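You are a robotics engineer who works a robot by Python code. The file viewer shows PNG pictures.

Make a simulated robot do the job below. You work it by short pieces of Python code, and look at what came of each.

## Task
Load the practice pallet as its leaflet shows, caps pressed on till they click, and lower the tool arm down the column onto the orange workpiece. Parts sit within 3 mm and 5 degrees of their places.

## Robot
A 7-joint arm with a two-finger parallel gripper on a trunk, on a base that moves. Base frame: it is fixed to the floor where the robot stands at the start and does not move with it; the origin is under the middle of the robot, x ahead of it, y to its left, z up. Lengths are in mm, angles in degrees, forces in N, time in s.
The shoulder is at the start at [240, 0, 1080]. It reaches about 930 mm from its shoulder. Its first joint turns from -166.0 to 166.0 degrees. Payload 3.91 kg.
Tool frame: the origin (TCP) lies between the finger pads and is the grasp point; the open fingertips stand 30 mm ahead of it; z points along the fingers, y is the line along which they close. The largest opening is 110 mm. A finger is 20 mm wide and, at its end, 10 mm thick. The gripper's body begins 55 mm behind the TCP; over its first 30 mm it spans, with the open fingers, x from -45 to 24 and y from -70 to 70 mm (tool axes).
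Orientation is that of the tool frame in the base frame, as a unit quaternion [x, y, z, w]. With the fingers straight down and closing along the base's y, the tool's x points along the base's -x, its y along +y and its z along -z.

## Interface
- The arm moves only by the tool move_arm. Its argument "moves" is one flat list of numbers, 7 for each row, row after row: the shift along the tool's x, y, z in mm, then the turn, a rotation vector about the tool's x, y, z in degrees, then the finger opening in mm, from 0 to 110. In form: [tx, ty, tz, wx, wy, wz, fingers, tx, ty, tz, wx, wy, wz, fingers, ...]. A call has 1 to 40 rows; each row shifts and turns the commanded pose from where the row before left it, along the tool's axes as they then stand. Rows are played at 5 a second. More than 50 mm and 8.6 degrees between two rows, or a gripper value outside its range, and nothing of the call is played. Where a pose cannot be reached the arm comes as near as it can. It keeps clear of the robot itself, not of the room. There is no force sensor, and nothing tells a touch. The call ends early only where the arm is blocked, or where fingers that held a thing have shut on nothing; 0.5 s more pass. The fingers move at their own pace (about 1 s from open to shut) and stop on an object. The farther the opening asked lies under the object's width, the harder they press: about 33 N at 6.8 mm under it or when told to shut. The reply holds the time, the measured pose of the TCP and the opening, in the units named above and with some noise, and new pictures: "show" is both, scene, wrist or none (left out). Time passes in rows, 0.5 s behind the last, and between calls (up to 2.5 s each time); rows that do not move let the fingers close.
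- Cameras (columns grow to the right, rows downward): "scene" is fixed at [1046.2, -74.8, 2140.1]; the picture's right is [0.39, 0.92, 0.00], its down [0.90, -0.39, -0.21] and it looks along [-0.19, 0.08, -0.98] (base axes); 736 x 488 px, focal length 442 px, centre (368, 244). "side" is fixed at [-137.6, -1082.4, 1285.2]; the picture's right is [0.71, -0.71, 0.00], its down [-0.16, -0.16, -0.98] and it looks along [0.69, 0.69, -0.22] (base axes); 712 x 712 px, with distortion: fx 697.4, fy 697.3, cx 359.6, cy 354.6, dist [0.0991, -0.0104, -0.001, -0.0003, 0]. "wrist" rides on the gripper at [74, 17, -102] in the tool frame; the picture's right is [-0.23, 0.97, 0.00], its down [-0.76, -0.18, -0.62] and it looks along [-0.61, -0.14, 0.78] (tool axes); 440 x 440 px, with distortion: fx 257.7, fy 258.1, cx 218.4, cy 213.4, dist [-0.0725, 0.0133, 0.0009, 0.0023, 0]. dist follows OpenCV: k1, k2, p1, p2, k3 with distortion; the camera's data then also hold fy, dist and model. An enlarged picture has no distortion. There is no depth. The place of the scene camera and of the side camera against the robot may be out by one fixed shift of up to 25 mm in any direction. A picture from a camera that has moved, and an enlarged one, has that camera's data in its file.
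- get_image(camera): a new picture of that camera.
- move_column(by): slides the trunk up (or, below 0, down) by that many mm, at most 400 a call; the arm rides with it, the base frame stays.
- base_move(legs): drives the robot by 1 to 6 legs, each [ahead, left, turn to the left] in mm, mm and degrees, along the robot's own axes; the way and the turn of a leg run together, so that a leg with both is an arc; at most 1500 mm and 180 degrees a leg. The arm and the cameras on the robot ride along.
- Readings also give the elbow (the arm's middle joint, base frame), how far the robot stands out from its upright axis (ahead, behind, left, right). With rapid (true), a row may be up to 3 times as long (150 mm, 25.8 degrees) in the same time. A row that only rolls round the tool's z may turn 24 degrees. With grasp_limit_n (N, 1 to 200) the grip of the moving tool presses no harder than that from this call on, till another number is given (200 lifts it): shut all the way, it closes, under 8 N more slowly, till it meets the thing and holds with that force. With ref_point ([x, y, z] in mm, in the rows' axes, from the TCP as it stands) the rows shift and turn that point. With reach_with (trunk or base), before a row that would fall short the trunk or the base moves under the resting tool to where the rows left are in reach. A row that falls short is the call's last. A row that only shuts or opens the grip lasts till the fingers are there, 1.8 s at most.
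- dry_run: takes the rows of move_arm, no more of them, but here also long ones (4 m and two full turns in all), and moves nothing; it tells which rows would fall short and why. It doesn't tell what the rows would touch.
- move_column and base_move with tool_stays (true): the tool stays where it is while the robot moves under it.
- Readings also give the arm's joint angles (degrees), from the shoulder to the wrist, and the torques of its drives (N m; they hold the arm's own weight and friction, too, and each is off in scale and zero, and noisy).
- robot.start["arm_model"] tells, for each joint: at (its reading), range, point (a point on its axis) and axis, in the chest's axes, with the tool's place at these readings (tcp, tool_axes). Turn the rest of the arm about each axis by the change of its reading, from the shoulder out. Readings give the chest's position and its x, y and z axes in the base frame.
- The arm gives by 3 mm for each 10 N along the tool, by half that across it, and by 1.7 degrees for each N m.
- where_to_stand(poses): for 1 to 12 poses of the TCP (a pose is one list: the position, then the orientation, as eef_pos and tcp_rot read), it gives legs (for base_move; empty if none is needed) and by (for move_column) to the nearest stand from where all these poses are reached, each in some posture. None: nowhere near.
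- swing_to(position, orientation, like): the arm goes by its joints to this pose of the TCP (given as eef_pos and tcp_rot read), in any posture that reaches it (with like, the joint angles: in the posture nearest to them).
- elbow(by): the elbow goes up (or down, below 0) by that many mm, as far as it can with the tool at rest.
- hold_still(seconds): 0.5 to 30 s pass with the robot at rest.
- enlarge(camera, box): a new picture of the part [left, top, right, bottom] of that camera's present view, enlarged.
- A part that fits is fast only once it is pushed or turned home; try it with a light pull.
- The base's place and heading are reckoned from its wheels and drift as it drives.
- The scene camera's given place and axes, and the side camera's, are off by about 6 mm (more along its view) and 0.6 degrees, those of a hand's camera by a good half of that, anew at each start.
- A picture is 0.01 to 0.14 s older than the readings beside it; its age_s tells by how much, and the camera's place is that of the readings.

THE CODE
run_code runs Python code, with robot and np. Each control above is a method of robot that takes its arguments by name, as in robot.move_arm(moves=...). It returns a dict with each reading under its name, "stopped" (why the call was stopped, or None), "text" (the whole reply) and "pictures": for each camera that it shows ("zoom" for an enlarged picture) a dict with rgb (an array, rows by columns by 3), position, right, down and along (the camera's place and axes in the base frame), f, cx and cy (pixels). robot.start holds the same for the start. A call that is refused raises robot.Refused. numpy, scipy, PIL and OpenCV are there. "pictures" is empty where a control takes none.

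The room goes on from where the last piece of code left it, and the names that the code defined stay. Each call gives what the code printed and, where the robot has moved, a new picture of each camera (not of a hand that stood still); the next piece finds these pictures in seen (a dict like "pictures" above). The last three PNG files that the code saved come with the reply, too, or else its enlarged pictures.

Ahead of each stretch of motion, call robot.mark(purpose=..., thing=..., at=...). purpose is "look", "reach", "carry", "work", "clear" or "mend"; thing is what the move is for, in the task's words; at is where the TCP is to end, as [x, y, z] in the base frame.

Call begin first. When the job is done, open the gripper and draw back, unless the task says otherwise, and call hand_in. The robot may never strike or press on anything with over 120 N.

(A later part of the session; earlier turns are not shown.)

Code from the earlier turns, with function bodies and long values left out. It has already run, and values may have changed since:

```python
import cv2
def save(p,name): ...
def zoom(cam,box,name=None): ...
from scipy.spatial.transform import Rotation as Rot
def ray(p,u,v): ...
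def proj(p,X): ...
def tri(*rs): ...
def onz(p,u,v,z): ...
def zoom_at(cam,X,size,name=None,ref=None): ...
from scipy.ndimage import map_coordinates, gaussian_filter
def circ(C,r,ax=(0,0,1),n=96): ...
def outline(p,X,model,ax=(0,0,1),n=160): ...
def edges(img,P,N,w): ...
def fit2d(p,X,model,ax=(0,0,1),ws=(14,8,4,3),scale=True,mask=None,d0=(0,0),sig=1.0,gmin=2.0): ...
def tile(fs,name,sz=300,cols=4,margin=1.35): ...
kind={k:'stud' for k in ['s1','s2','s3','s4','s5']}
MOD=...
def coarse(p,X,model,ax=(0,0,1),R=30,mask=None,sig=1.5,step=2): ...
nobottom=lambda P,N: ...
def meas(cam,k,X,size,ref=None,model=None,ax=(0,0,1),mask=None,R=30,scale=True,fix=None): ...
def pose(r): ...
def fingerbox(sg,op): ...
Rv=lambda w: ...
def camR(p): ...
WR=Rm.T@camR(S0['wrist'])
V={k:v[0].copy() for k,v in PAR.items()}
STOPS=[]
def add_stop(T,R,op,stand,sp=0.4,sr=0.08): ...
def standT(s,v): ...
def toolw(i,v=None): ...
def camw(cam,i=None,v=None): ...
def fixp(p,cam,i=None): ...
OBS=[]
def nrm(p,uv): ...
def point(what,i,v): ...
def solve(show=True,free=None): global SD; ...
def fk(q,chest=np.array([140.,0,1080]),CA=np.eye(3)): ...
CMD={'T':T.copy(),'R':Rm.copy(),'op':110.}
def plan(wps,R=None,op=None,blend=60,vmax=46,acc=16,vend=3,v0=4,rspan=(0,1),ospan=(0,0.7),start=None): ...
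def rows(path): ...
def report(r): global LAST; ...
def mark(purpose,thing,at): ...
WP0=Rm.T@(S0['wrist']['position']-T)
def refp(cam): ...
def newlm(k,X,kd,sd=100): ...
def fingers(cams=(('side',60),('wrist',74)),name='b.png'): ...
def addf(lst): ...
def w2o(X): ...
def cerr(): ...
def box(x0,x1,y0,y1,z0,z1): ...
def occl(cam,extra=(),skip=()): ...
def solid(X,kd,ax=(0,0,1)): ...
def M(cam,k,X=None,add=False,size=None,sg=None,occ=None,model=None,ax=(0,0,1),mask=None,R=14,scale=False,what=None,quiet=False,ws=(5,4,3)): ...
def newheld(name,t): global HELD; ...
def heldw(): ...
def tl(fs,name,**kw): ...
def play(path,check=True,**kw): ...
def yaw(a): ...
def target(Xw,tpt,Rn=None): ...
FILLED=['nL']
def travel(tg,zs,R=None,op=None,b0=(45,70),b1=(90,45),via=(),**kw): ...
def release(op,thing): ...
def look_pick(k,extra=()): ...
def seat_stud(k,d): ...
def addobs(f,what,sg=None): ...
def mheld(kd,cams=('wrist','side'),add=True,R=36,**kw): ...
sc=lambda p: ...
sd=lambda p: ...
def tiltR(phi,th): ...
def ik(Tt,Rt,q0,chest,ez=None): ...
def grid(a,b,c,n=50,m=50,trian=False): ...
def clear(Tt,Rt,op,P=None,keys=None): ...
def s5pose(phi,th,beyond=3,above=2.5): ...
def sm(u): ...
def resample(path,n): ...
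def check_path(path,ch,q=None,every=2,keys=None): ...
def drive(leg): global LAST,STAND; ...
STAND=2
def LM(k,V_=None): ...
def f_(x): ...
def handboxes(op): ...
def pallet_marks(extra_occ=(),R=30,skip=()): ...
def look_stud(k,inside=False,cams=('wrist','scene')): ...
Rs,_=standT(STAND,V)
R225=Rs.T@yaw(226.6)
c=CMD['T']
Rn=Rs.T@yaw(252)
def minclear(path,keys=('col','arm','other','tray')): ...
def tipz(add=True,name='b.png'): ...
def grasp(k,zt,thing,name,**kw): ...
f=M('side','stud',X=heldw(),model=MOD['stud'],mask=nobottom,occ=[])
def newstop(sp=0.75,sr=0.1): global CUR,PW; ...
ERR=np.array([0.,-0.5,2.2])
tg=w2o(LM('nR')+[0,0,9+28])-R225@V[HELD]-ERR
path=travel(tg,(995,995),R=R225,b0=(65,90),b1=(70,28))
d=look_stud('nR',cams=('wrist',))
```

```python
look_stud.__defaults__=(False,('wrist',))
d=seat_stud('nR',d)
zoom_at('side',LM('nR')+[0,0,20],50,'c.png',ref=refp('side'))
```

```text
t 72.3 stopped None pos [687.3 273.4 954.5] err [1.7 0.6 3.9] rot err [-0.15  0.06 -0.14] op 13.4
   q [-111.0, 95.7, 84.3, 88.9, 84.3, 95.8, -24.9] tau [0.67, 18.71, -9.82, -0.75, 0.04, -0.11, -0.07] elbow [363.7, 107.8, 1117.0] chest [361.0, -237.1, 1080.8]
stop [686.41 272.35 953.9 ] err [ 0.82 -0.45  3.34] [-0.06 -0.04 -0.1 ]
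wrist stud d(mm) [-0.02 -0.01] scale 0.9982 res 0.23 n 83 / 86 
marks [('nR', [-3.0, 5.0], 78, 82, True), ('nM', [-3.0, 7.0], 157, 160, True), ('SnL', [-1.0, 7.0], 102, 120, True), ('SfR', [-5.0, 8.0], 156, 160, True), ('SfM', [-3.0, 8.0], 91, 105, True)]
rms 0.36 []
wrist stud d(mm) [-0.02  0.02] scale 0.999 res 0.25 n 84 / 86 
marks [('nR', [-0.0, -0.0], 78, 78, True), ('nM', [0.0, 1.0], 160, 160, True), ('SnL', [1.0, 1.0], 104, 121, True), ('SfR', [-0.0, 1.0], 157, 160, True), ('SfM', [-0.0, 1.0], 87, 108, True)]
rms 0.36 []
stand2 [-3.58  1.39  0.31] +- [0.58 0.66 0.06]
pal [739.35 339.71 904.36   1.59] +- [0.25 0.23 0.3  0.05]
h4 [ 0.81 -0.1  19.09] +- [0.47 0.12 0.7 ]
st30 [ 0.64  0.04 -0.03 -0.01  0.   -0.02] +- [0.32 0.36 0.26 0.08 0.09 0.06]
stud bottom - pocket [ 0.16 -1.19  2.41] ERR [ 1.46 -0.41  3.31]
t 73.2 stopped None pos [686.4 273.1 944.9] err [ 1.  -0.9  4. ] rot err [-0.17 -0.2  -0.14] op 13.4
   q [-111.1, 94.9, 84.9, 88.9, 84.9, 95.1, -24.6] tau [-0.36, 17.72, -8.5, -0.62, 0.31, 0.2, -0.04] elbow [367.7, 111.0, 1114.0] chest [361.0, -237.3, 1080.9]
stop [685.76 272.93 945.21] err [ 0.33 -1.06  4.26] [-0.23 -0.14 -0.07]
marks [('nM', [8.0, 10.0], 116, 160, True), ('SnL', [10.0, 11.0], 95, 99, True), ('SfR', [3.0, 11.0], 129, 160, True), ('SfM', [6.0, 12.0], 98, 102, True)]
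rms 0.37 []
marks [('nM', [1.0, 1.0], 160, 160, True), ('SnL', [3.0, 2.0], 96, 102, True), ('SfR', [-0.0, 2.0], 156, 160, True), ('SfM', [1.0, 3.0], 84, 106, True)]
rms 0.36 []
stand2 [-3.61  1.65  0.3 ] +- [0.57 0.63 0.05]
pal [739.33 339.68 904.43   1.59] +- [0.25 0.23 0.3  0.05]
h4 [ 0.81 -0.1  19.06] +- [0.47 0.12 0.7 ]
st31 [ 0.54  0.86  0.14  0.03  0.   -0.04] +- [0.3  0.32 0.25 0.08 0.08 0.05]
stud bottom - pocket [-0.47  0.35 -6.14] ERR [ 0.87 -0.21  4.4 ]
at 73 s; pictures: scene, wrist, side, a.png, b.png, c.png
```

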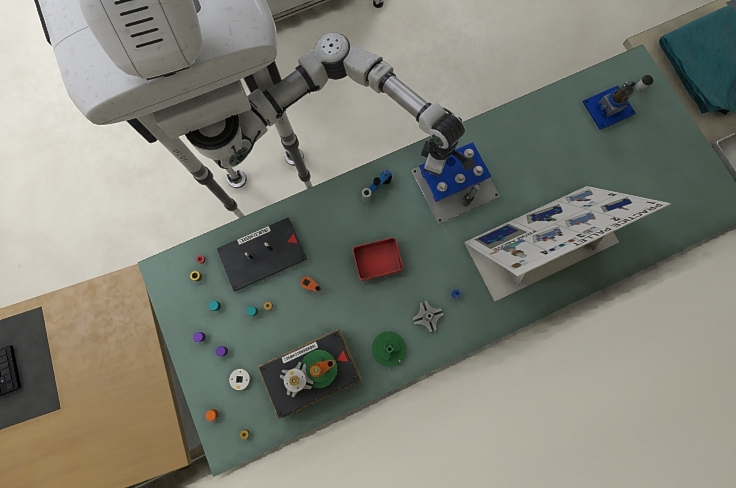

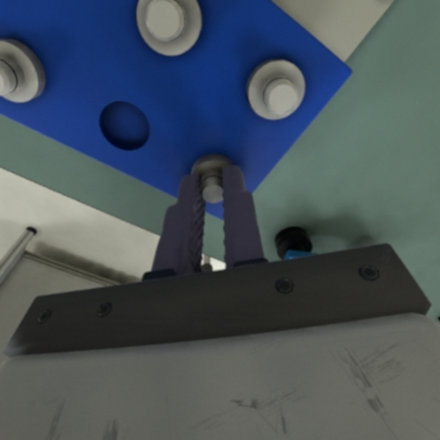

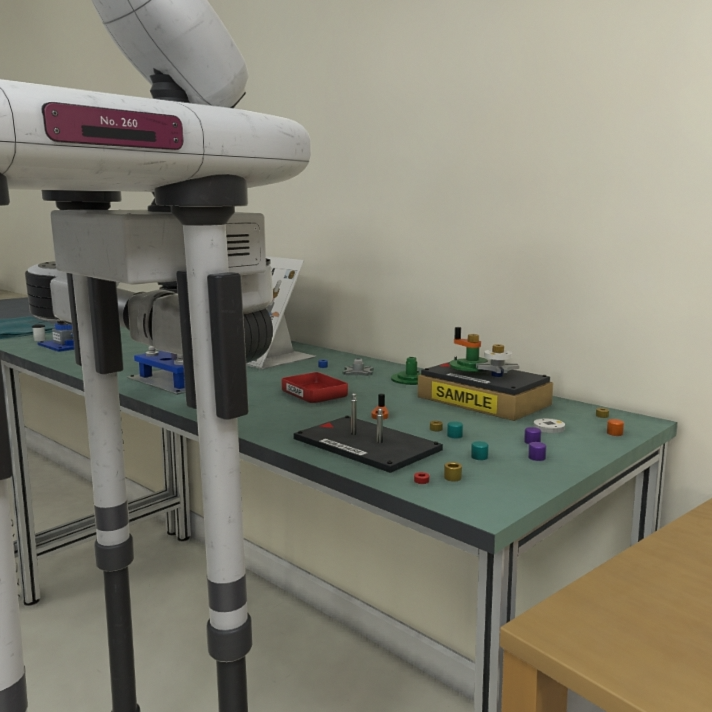

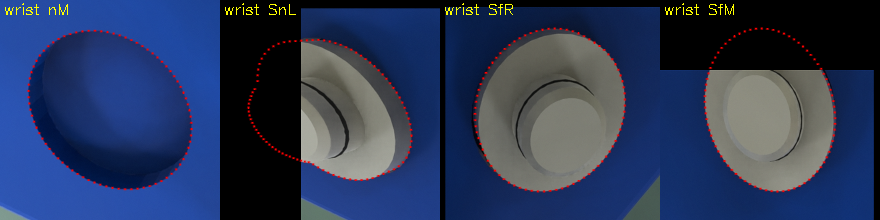

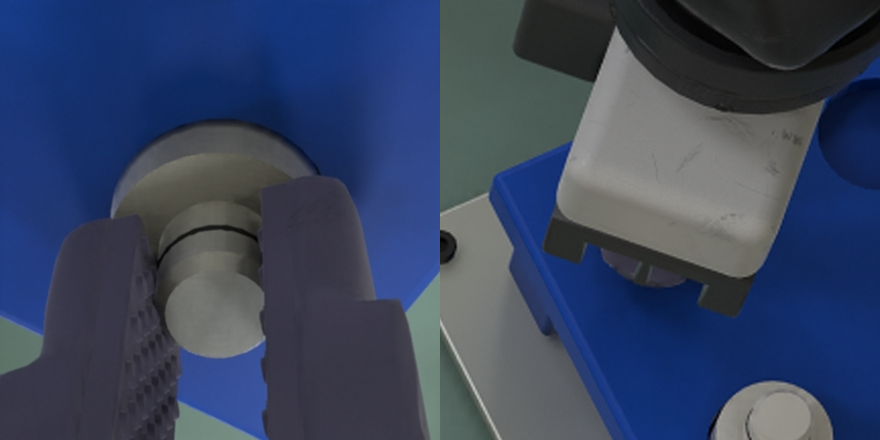

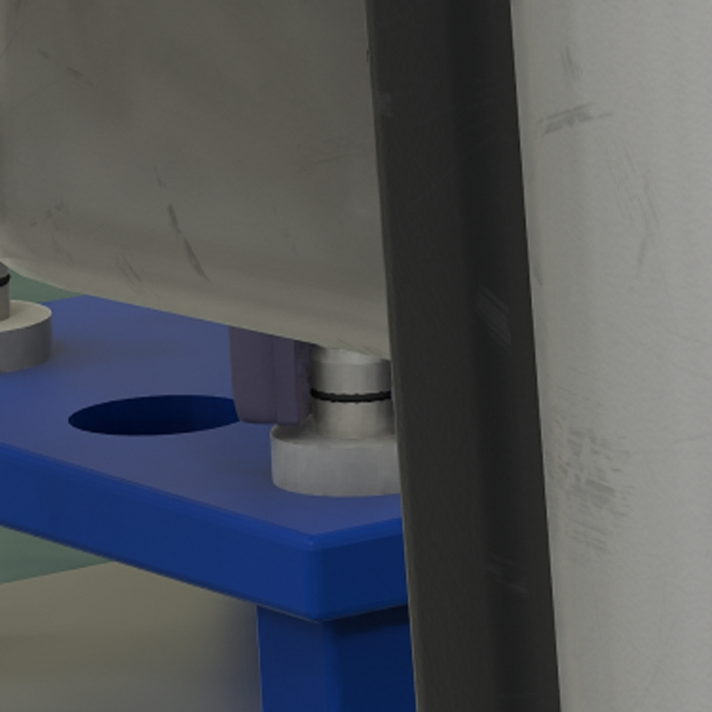

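```python
FILLED.append('nR')
release(48,'workpiece stud')
def goto_pick(k,thing,Rn,hz=42,zs=(998,980),via=(),op=48,b0=(35,70)):
    tg=w2o(LM(k)+[0,0,hz])-np.array([0.3,-1.,1.3])
    path=travel(tg,zs,R=Rn,op=op,b0=b0,b1=(100,48),via=via,rspan=(0.1,0.9)); mc=minclear(path+[(tg-[0,0,hz-14],Rn,op)]); print('clearance',mc); assert mc>8
    mark('reach',thing,tg-[0,0,hz-14]); play(path)
goto_pick('t2','teal cap',R225)
look_pick('t2',extra=('t1','p1','p2'))
newlm('SnR',LM('nR')[:2],'seated',sd=2); fs=[M('scene','S'+k,add=(k=='nR')) for k in FILLED]; tl(fs,'b.png',sz=200,cols=5)
```

```text
t 73.9 stopped None pos [686.3 274.5 943.4] err [0.9 0.5 2.5] rot err [ 0.05 -0.11 -0.14] op 47.4
   q [-111.3, 94.9, 85.0, 89.0, 85.1, 95.0, -24.6] tau [1.07, 19.43, -9.76, -0.55, -0.01, -0.05, -0.06] elbow [363.3, 109.2, 1113.4] chest [360.9, -237.1, 1080.8]
clearance 41
t 78.2 stopped None pos [ 857.8 -369.6  914. ] err [ 0.5 -1.4  1.3] rot err [ 0.11  0.05 -0.14] op 47.4
   q [-42.1, 105.7, 93.0, 120.1, 77.7, 79.8, -122.9] tau [0.59, 14.82, -9.29, -1.62, 0.12, -0.1, -0.1] elbow [742.4, -31.7, 1177.3] chest [361.0, -237.1, 1080.9]
stop [ 856.81 -369.99  913.76] err [-0.44 -1.76  1.09] [-0.02  0.09 -0.06]
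wrist t2 d(mm) [-0.69  0.21] scale 0.9909 res 0.23 n 156 / 160 
side t2 d(mm) [-0.01 -0.11] scale 1.0 res 0.27 n 160 / 160 
wrist t1 d(mm) [-0.88 -0.08] scale 1.0 res 0.04 n 32 / 31 
wrist p1 d(mm) [-1.81  0.06] scale 1.0 res 0.24 n 51 / 50 
wrist p2 d(mm) [-2.21  0.38] scale 1.0 res 0.72 n 120 / 160 BAD
rms 0.36 []
t2 [ 854.58 -364.22] +- [0.49 0.43]
zt [848.45] +- [0.31]
st32 [ 0.5  -0.21  0.47 -0.02 -0.01  0.03] +- [0.5  0.43 0.41 0.09 0.1  0.08]
good True top in tool [ 0.78 -0.74 42.28] ERR [ 0.05 -1.97  1.56]
scene SnL d(mm) [ 0.06 -0.11] scale 1.0 res 0.22 n 155 / 160 
scene SfL d(mm) [-0.07  0.02] scale 1.0 res 0.28 n 146 / 160 
scene SfM d(mm) [ 0.07 -0.06] scale 1.0 res 0.26 n 132 / 160 
scene SfR d(mm) [ 0.02 -0.  ] scale 1.0 res 0.26 n 138 / 160 
scene SnR d(mm) [-0.02 -0.61] scale 1.0 res 0.23 n 99 / 160
at 78 s; pictures: scene, wrist, side, a.png, b.png
```

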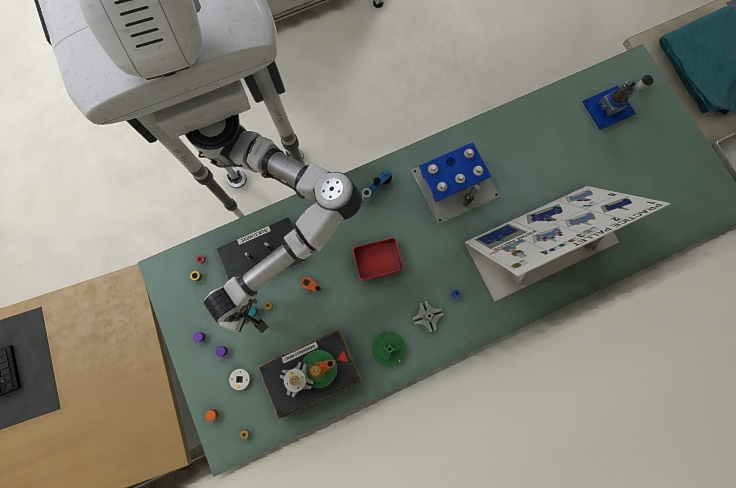

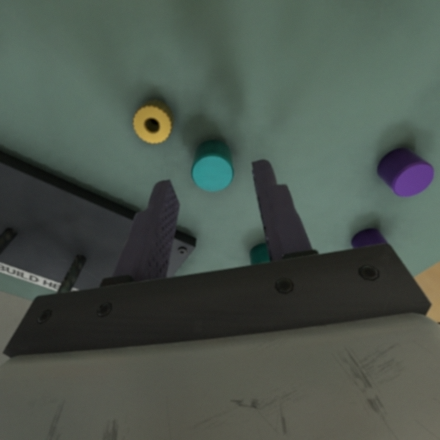

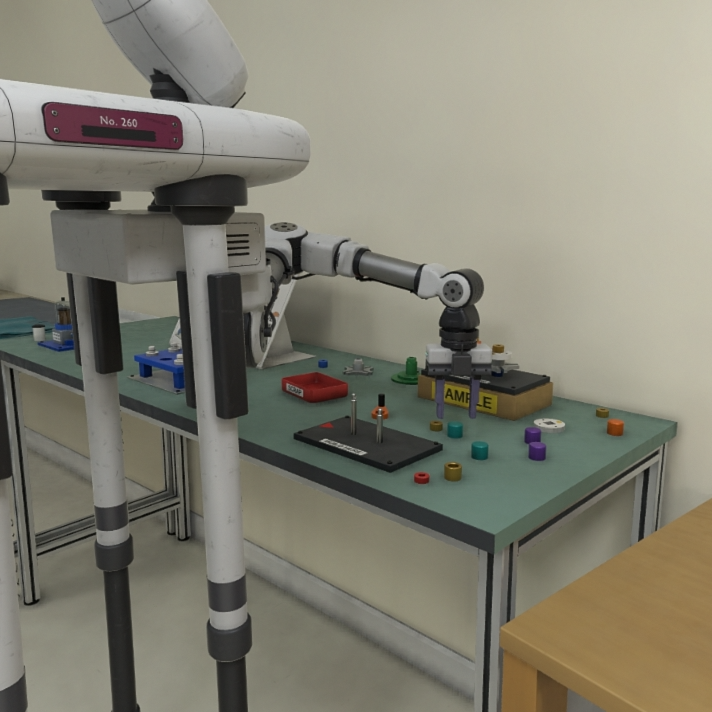

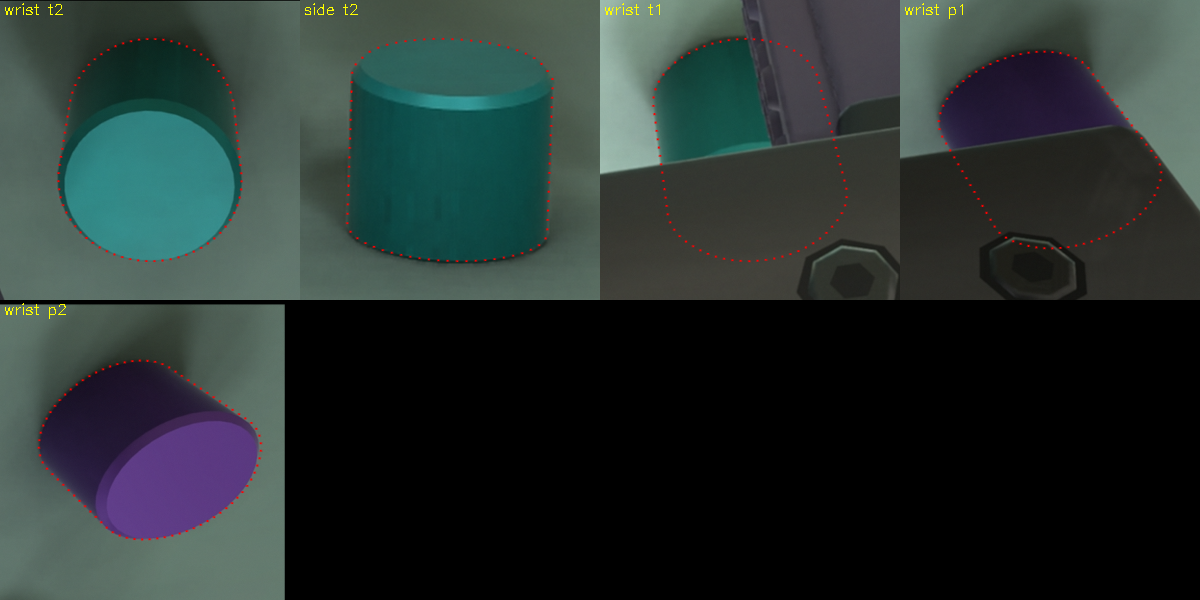

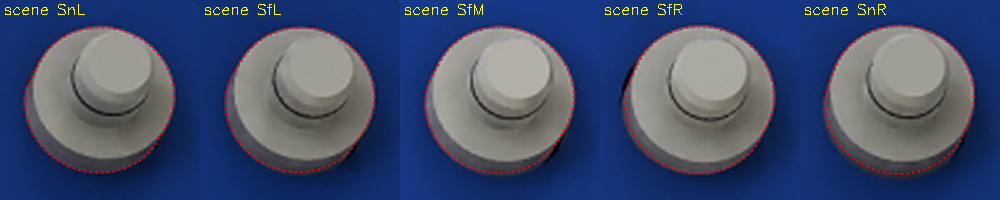

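```python
MOD['cap']=[[(12.6,0),(13.78,-1.3),(13.78,-23.4)]]
f=M('side','SnR',mask=lambda P,N:P[:,0]<375); tl([f],'c.png',sz=400)
solve(show=['SnR','SfR'],free=['SnR','SfR']); print(LM('SnR')-LM('nR'),LM('SfR')-LM('fR'))
grasp('t2',13.5,'teal cap','c1')
```

```text
side SnR d(mm) [-0.59  0.07] scale 1.0 res 0.17 n 138 / 137 
rms 0.36 []
SnR [680.48 278.32] +- [0.19 0.19]
SfR [741.62 280.  ] +- [0.03 0.04]
[-0.57843294  0.25089661 21.05991312] [ 0.62335214  0.27580767 21.05991312]
t 80.4 stopped None pos [ 858.9 -368.6  885.1] err [ 1.7 -1.4  1.2] rot err [-0.   -0.   -0.14] op 26.6
   q [-41.6, 103.9, 96.4, 120.6, 81.1, 77.6, -123.7] tau [0.87, 14.65, -8.9, -1.52, 0.04, -0.03, -0.05] elbow [745.7, -33.6, 1161.0] chest [361.0, -237.1, 1080.9]
stop [ 857.76 -369.12  885.14] err [ 0.54 -1.94  1.25] [-0.03 -0.03 -0.11]
top in tool [-0.38 -0.34 13.19]
wrist cap d(mm) [-0.13 -0.08] scale 1.0106 res 0.23 n 87 / 88 
side cap d(mm) [-0.27  0.13] scale 1.0 res 0.55 n 60 / 88 
tip 1 dz mm 0.08 True
tip -1 dz mm 0.08 True
rms 0.35 []
c1 [-0.29 -0.09 13.24] +- [0.15 0.07 0.19]
st33 [-0.1   0.1  -0.09  0.    0.   -0.  ] +- [0.58 0.44 0.28 0.1  0.1  0.1 ]
wrist cap d(mm) [-0.    0.04] scale 1.0121 res 0.2 n 87 / 88 
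side cap d(mm) [0.01 0.02] scale 1.0 res 0.48 n 56 / 91 
tip 1 dz mm -0.04 True
tip -1 dz mm -0.04 True
rms 0.35 []
c1 [-0.35 -0.09 13.25] +- [0.15 0.07 0.19]
st33 [-0.1   0.1  -0.06  0.    0.   -0.  ] +- [0.58 0.44 0.28 0.1  0.1  0.1 ]
at 80 s; pictures: scene, wrist, side, c.png, b.png, a.png
```

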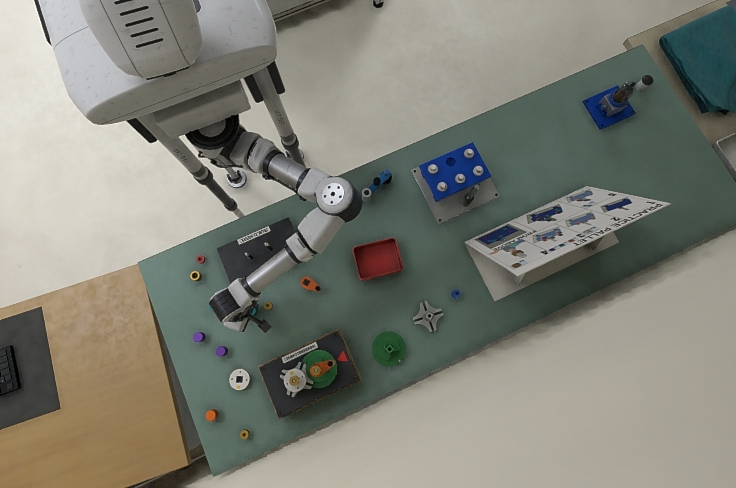

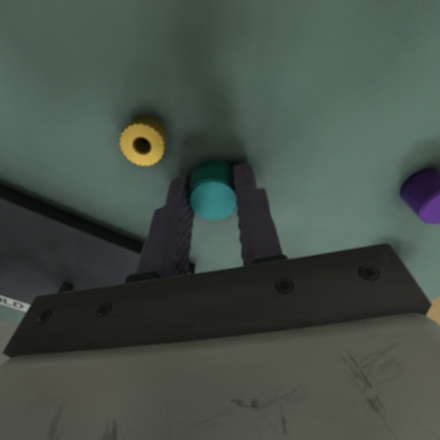

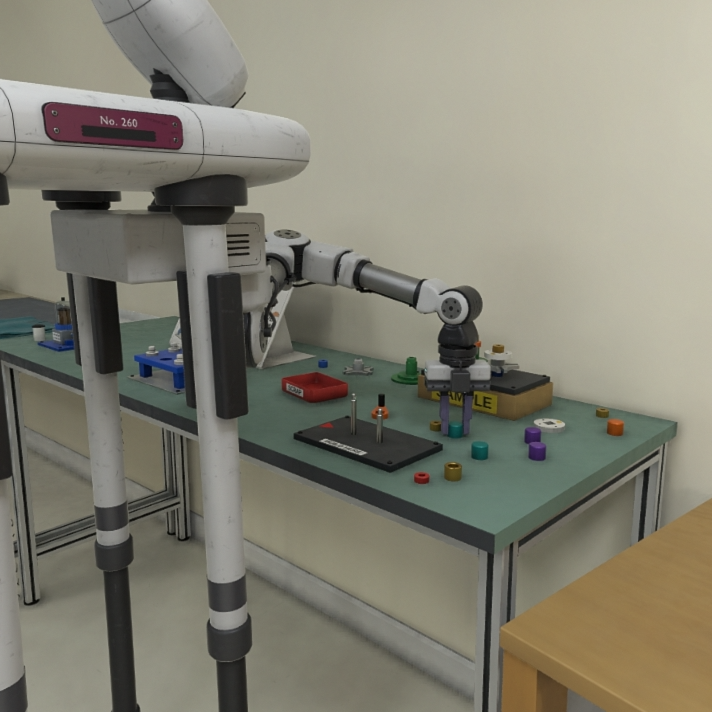

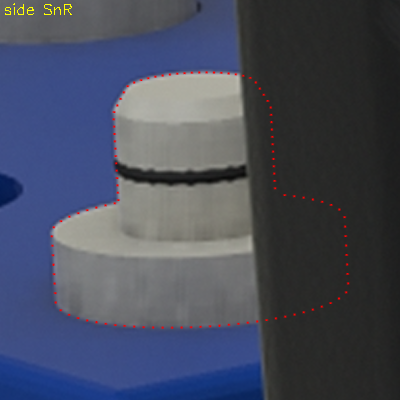

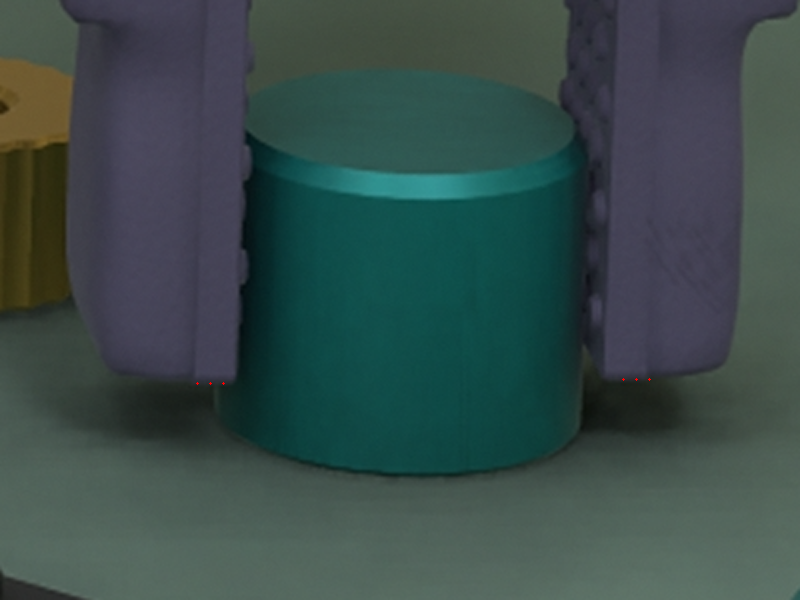

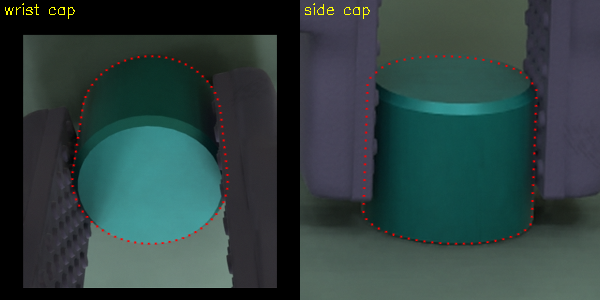

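```python
MOD['cap']=[[(12.7,0),(13.85,-1.3),(13.85,-23.6)]]; CH=23.6
def carry_cap(k,thing,zs=(985,1005),via=(),Rn=None,ERR=np.array([0.8,0.,3.2])):
    Rn=R225 if Rn is None else Rn
    tg=w2o(LM('S'+k)+[0,0,6+CH])-Rn@V[HELD]-ERR
    path=travel(tg,zs,R=Rn,b0=(65,90),b1=(70,30),via=via); mc=minclear(path); print('clearance',mc); assert mc>10
    mark('carry',thing,tg-[0,0,20]); play(path); newstop(); return look_cap(k)
def views(X,name='b.png',side=True):
    a=zoom_at('wrist',X,90,ref=refp('wrist'))['rgb']; b=zoom_at('scene',X,40,ref=refp('scene'))['rgb']; c_=zoom_at('side',X,50,ref=refp('side'))['rgb']
    im=np.hstack([a,b[24:464,148:588]]+([c_[136:576,136:576]] if side else [])); save((255*(im/255.)**0.75).astype(np.uint8),name)
def look_cap(k,low=False):
    for R_ in (40,10):
        fs=mheld('cap',cams=('wrist',),R=14)
        fs+=pallet_marks(solid(heldw(),'cap'),R=R_,skip=[k] if low or R_>20 else [])
        solve(show=[HELD,'st%d'%CUR] if R_==10 else False,free=[HELD,'st%d'%CUR] if R_>20 or low else None)
    tl(fs,'a.png',sz=180,cols=7)
    d=heldw()-[0,0,CH]-LM('S'+k); print('cap bottom - pin top',d.round(2),'ERR',(w2o(toolw(CUR)[0])-CMD['T']).round(2))
    views(LM('S'+k)-[0,0,5],side=k in('nL','nR','fL')); return d
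d=carry_cap('nL','teal cap')
```

```text
clearance 56
t 85.3 stopped None pos [685.3 391.7 966.7] err [ 0.9 -1.9  1.6] rot err [-0.   -0.   -0.14] op 26.6
   q [-97.8, 97.2, 86.8, 53.8, 86.1, 96.8, -2.8] tau [0.5, 23.73, -8.04, -0.34, 0.03, -0.15, -0.1] elbow [448.8, 121.7, 1127.0] chest [361.0, -237.0, 1081.0]
stop [684.49 391.24 966.68] err [ 0.04 -2.38  1.55] [-0.07  0.01 -0.18]
wrist cap d(mm) [-0.04 -0.05] scale 1.0054 res 0.21 n 87 / 88 
marks [('SnR', [1.0, -8.0], 115, 138, True), ('nM', [2.0, -7.0], 99, 97, True), ('SfR', [-2.0, -6.0], 176, 190, True), ('SfM', [-0.0, -6.0], 154, 176, True), ('SfL', [3.0, -4.0], 148, 160, True)]
rms 0.36 []
wrist cap d(mm) [-0.03  0.01] scale 1.0052 res 0.23 n 86 / 88 
marks [('SnR', [0.0, -2.0], 121, 144, True), ('nM', [0.0, -0.0], 99, 99, True), ('SnL', [1.0, -2.0], 80, 98, True), ('SfR', [0.0, 0.0], 168, 190, True), ('SfM', [0.0, -0.0], 165, 175, True), ('SfL', [1.0, 0.0], 152, 160, True)]
rms 0.36 []
c1 [-0.3  -0.09 13.21] +- [0.17 0.09 0.32]
st34 [-0.31  0.33  1.36 -0.02  0.04  0.01] +- [0.3  0.33 0.27 0.08 0.08 0.05]
cap bottom - pin top [-1.12 -1.96  5.78] ERR [-0.27 -2.05  2.91]
at 85 s; pictures: scene, wrist, side, a.png, b.png
```

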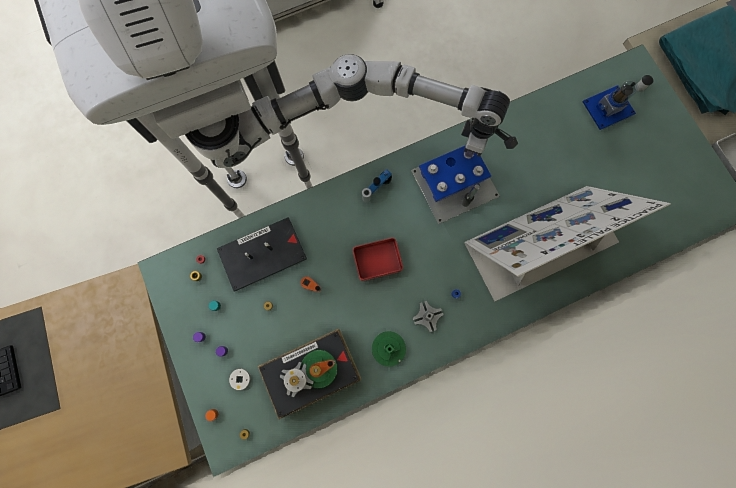

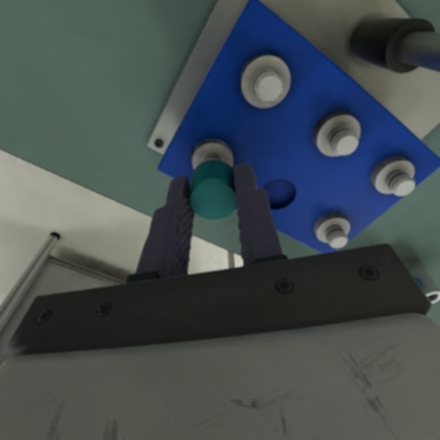

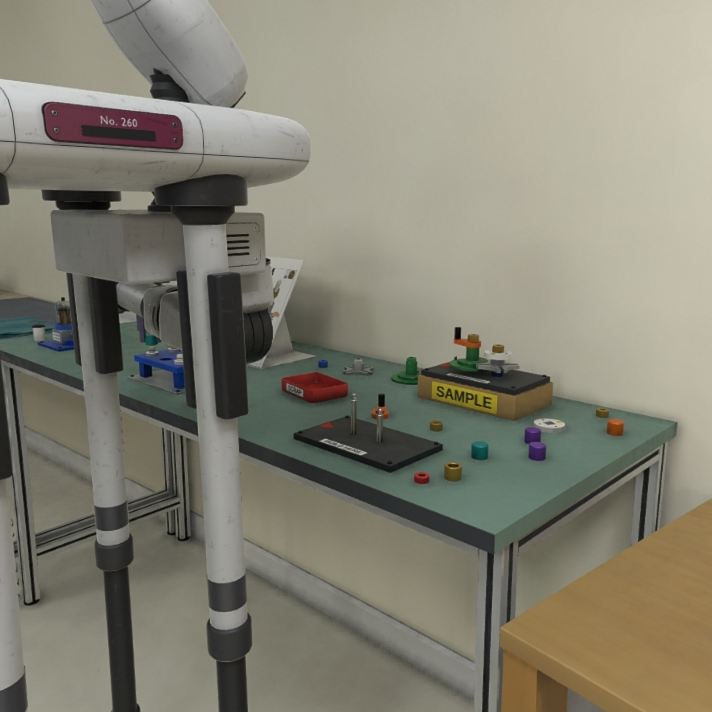

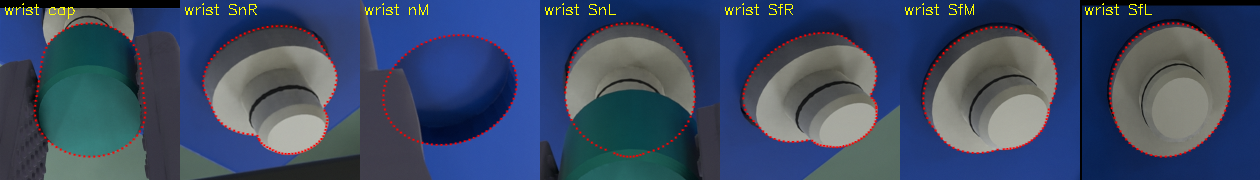

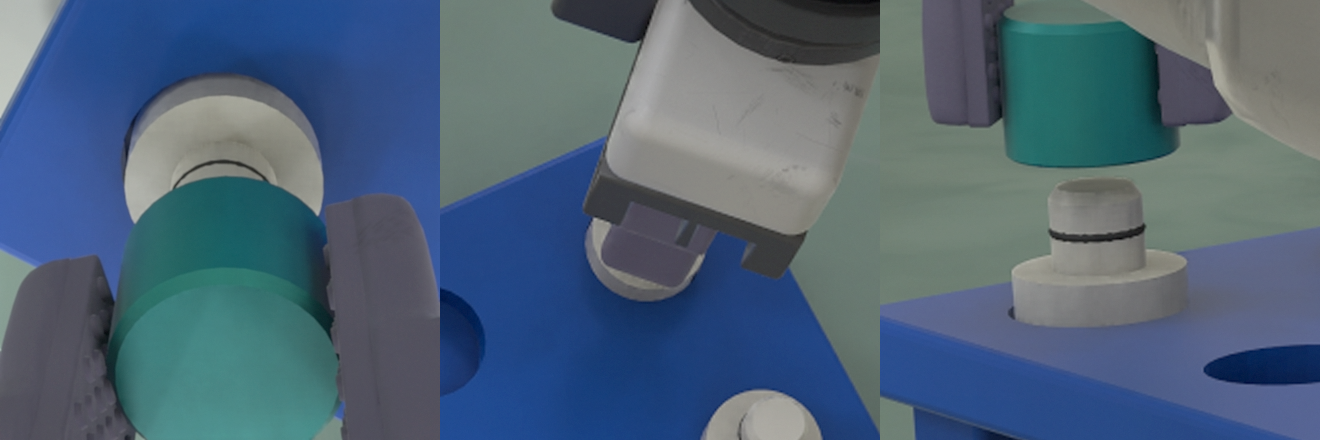

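```python
f=M('side','cap',X=heldw(),model=MOD['cap'],mask=lambda P,N:N[:,1]>-0.3,add=True,what=('h',HELD)); f2=M('side','SnL'); tl([f,f2],'c.png')
solve(show=[HELD,'st%d'%CUR]); d=heldw()-[0,0,CH]-LM('SnL'); print(d)
def capbot(): return V[HELD]+toolw(CUR)[1].T@np.array([0,0,-CH])
def start_cap(k,thing,d,depth=4):
    g=target(LM('S'+k)-[0,0,depth],capbot()); mark('carry',thing,g)
    play(plan([g+[0,0,depth+1.5],g],blend=[(1.5,1.5)],vmax=4)); newstop(); return look_cap(k,low=True)
d=start_cap('nL','teal cap',d)
```

```text
side cap d(mm) [ 0.16 -0.49] scale 1.0 res 0.18 n 57 / 59 
side SnL d(mm) [-0.04  0.07] scale 1.0 res 0.28 n 209 / 226 
rms 0.36 []
c1 [-0.26 -0.08 13.13] +- [0.17 0.08 0.3 ]
st34 [-0.29  0.36  1.43 -0.    0.04  0.01] +- [0.3  0.33 0.25 0.07 0.08 0.05]
[-1.03003824 -1.9111582   5.94828596]
t 86.4 stopped None pos [687.  394.8 956.1] err [ 1.5 -0.7  0.9] rot err [-0.   -0.   -0.14] op 26.6
   q [-97.2, 96.4, 87.3, 52.9, 86.5, 96.0, -2.4] tau [0.92, 23.06, -7.51, -0.27, 0.05, -0.2, -0.11] elbow [452.0, 118.6, 1121.6] chest [361.0, -237.1, 1081.0]
stop [686.41 393.95 956.31] err [ 0.92 -1.58  1.13] [-0.07 -0.03 -0.11]
wrist cap d(mm) [0.02 0.01] scale 1.0054 res 0.23 n 88 / 88 
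marks [('SnR', [3.0, -4.0], 75, 88, True), ('nM', [4.0, -3.0], 99, 97, True), ('SfR', [3.0, -3.0], 170, 195, True), ('SfM', [4.0, -2.0], 166, 179, True), ('SfL', [5.0, -2.0], 152, 160, True)]
rms 0.36 []
wrist cap d(mm) [-0.01  0.02] scale 1.0052 res 0.21 n 88 / 88 
marks [('SnR', [0.0, -1.0], 73, 90, True), ('nM', [0.0, -0.0], 99, 99, True), ('SfR', [0.0, 0.0], 174, 195, True), ('SfM', [0.0, 0.0], 166, 180, True), ('SfL', [1.0, 1.0], 153, 160, True)]
rms 0.36 []
c1 [-0.29 -0.06 13.13] +- [0.12 0.06 0.14]
st35 [-0.28  0.59  0.49 -0.05  0.06 -0.05] +- [0.07 0.09 0.21 0.08 0.07 0.03]
cap bottom - pin top [ 0.88  0.98 -5.37] ERR [ 0.64 -0.99  1.62]
at 86 s; pictures: scene, wrist, side, c.png, a.png, b.png
```

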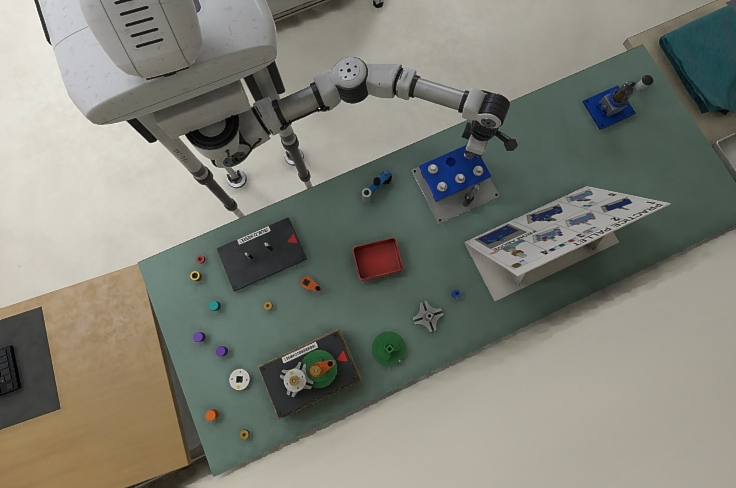

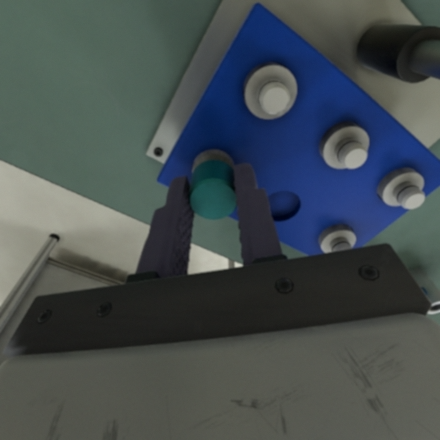

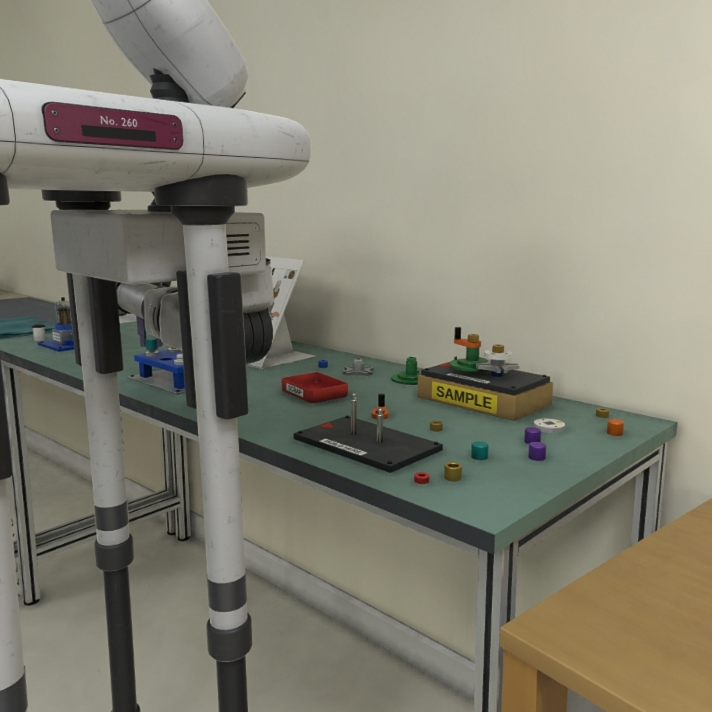

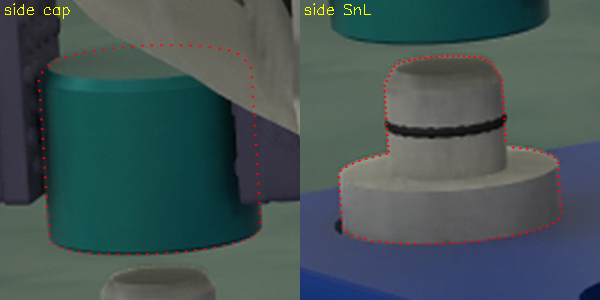

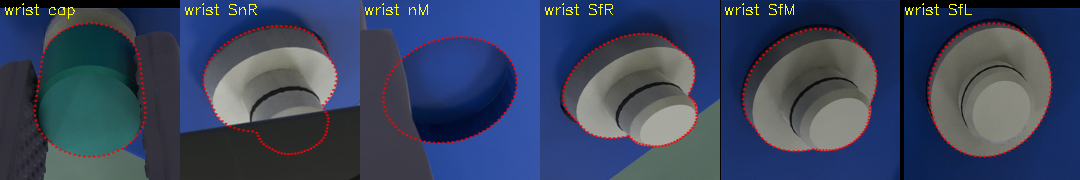

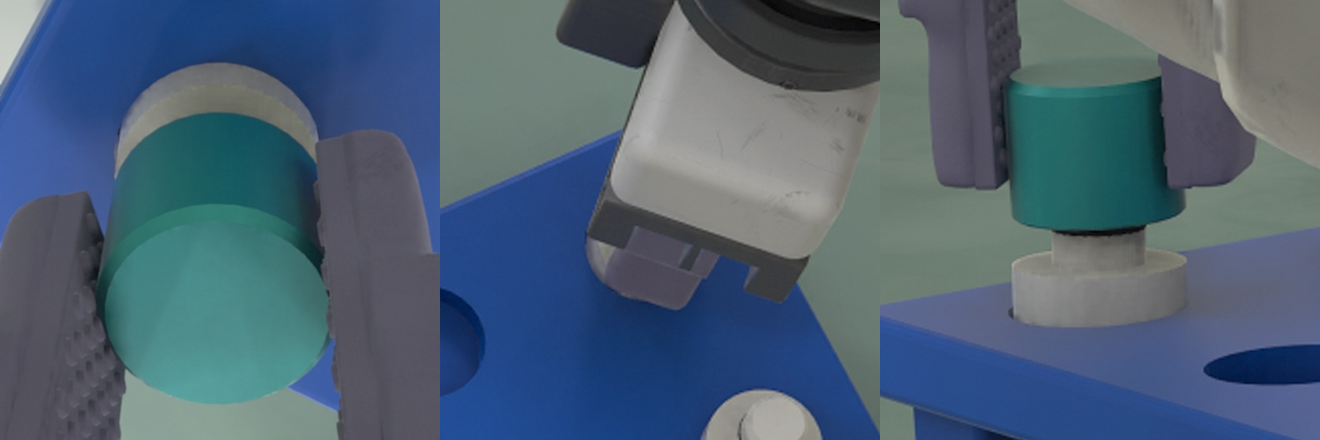

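```python
def force(r,r0):
    q=np.array(r['joint angles']); P,R=fk(q); tip=lambda q: (lambda PR: PR[0][7]+PR[1][:,2]*25)(fk(q))
    J=np.array([(tip(q+0.01*e)-tip(q))/np.radians(0.01)/1000 for e in np.eye(7)]); dt=np.array(r['joint torques'])-np.array(r0['joint torques']); w=1/np.array([.35,.35,.25,.2,.05,.05,.05])
    return (-np.linalg.lstsq(J*w[:,None],dt*w,rcond=None)[0]).round(1)
FREE=LAST
def press_cap(k,thing,d,over=7):
    g=CMD['T']+[-0.5*d[0],-0.5*d[1],-14-d[2]-over]; mark('work',thing,g+[0,0,over])
    play(plan([g],vmax=4)); print('force',force(LAST,FREE)); newstop(sp=1.5,sr=0.2); return look_cap(k,low=True)
d=press_cap('nL','teal cap',d)
```

```text
t 87.3 stopped None pos [685.8 394.7 948.8] err [ 0.8 -0.3  9.3] rot err [ 0.35 -0.23 -0.14] op 26.6
   q [-98.0, 95.7, 87.6, 54.4, 87.0, 94.9, -3.1] tau [1.19, 14.69, -3.71, 0.44, -0.34, 0.12, -0.1] elbow [444.6, 122.5, 1117.3] chest [360.5, -237.6, 1081.4]
force [-0.1  2.1 13.2]
stop [685.13 393.35 948.21] err [ 0.08 -1.68  8.66] [ 0.4  -0.16 -0.08]
wrist cap d(mm) [-0.09 -0.06] scale 1.0093 res 0.25 n 86 / 89 
marks [('SnR', [22.0, 35.0], 40, 65, True), ('nM', [3.0, 0.0], 101, 101, True), ('SfR', [3.0, -1.0], 164, 196, True), ('SfM', [4.0, 0.0], 166, 181, True), ('SfL', [2.0, 1.0], 145, 160, True)]
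rms 1.44 [(('wrist', 36, 'SnR'), [-13.2, -24.3])]
wrist cap d(mm) [-0.03  0.  ] scale 1.0085 res 0.22 n 85 / 90 
marks [('SnR', [3.0, -4.0], 57, 66, True), ('nM', [-0.0, -0.0], 101, 101, True), ('SfR', [0.0, -0.0], 163, 196, True), ('SfM', [1.0, 0.0], 164, 181, True), ('SfL', [1.0, 0.0], 149, 160, True)]
rms 0.39 []
c1 [-0.2  -0.1  13.14] +- [0.12 0.06 0.14]
st36 [-0.05  0.46 -0.16 -0.14  0.04 -0.13] +- [0.07 0.09 0.27 0.11 0.1  0.04]
cap bottom - pin top [ -0.1    0.43 -14.12] ERR [ 0.03 -1.22  8.51]
at 87 s; pictures: scene, wrist, side, a.png, b.png
```

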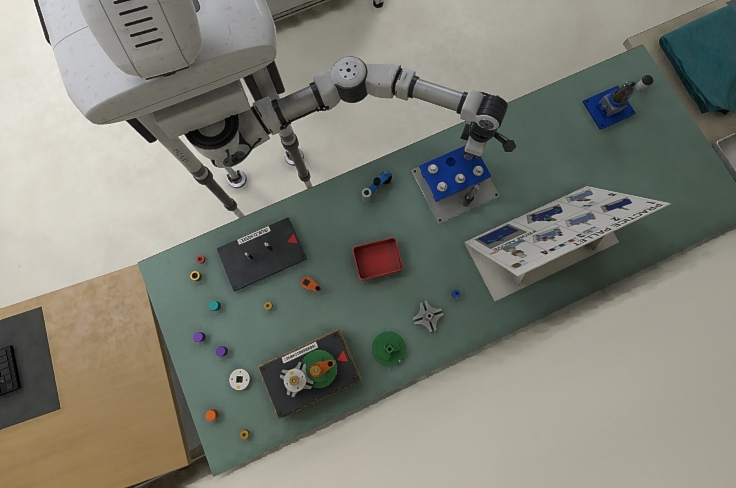

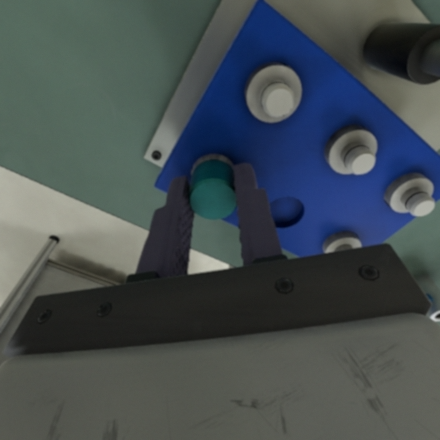

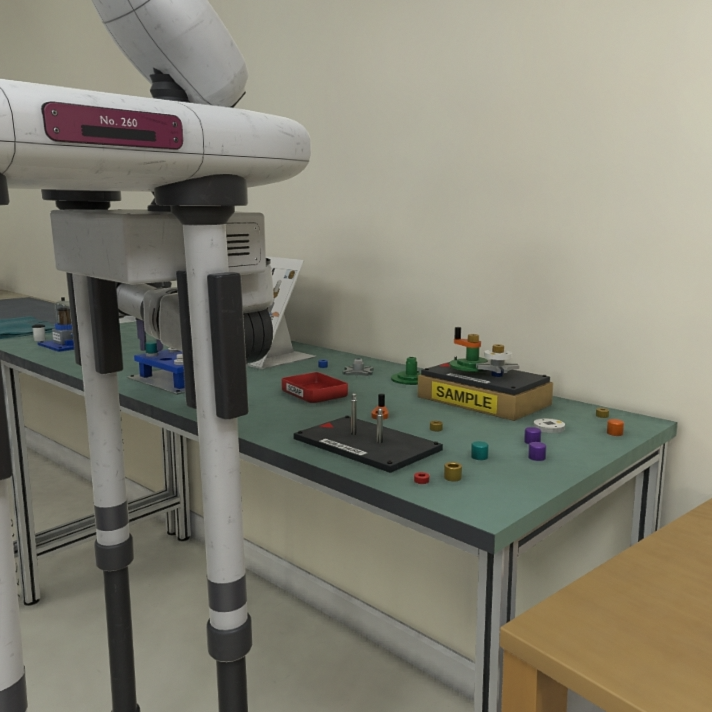

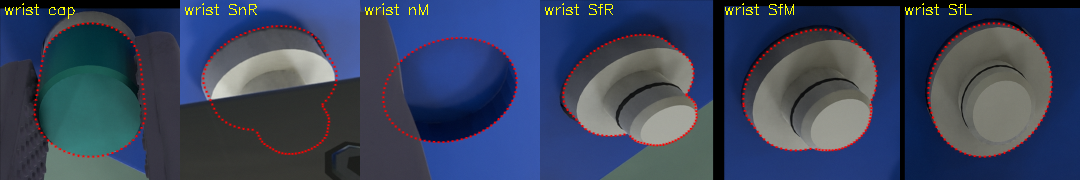

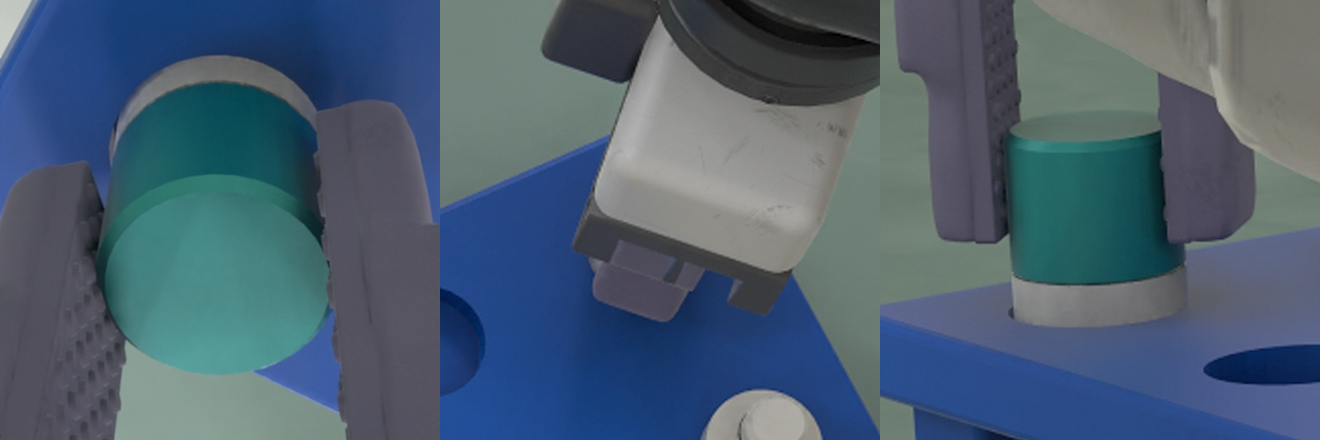

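```python
def pull_cap(k,thing,up):
    global GP; GP=CMD['T'].copy(); g=GP+[0,0,up]; mark('work',thing,g)
    play(plan([g],vmax=5)); print('force',force(LAST,FREE)); newstop(); return look_cap(k,low=True)
d=pull_cap('nL','teal cap',7+3.5)
```

```text
t 88.4 stopped None pos [686.6 392.9 952.3] err [ 1.6 -2.1  2.3] rot err [-0.   -0.   -0.14] op 26.6
   q [-97.8, 96.0, 87.5, 53.9, 86.6, 95.5, -2.9] tau [1.31, 23.72, -8.15, -0.44, -0.18, -0.04, -0.03] elbow [451.8, 121.9, 1120.5] chest [361.0, -237.1, 1080.9]
force [-0.1  1.1 -1.7]
stop [685.76 392.84 951.18] err [ 0.71 -2.19  1.14] [-0.03 -0.05 -0.14]
wrist cap d(mm) [0.05 0.03] scale 1.007 res 0.21 n 88 / 88 
marks [('SnR', [12.0, 2.0], 65, 78, True), ('nM', [12.0, 3.0], 101, 97, True), ('SfR', [22.0, 3.0], 106, 195, False), ('SfM', [19.0, 2.0], 78, 180, False), ('SfL', [10.0, -2.0], 91, 160, False)]
rms 0.39 []
wrist cap d(mm) [0. 0.] scale 1.0073 res 0.22 n 88 / 88 
marks [('SnR', [1.0, -0.0], 65, 75, True), ('nM', [-1.0, 1.0], 99, 101, True), ('SfR', [7.0, 1.0], 108, 195, False), ('SfM', [3.0, -1.0], 111, 181, False), ('SfL', [-3.0, -4.0], 94, 160, False)]
rms 0.39 []
c1 [-0.26 -0.04 13.15] +- [0.12 0.06 0.14]
st37 [-0.64  1.07 -0.59  0.01 -0.   -0.05] +- [0.24 0.31 0.41 0.09 0.1  0.09]
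cap bottom - pin top [ -0.07   0.4  -11.59] ERR [ 0.07 -1.11  0.54]
at 88 s; pictures: scene, wrist, side, a.png, b.png
```

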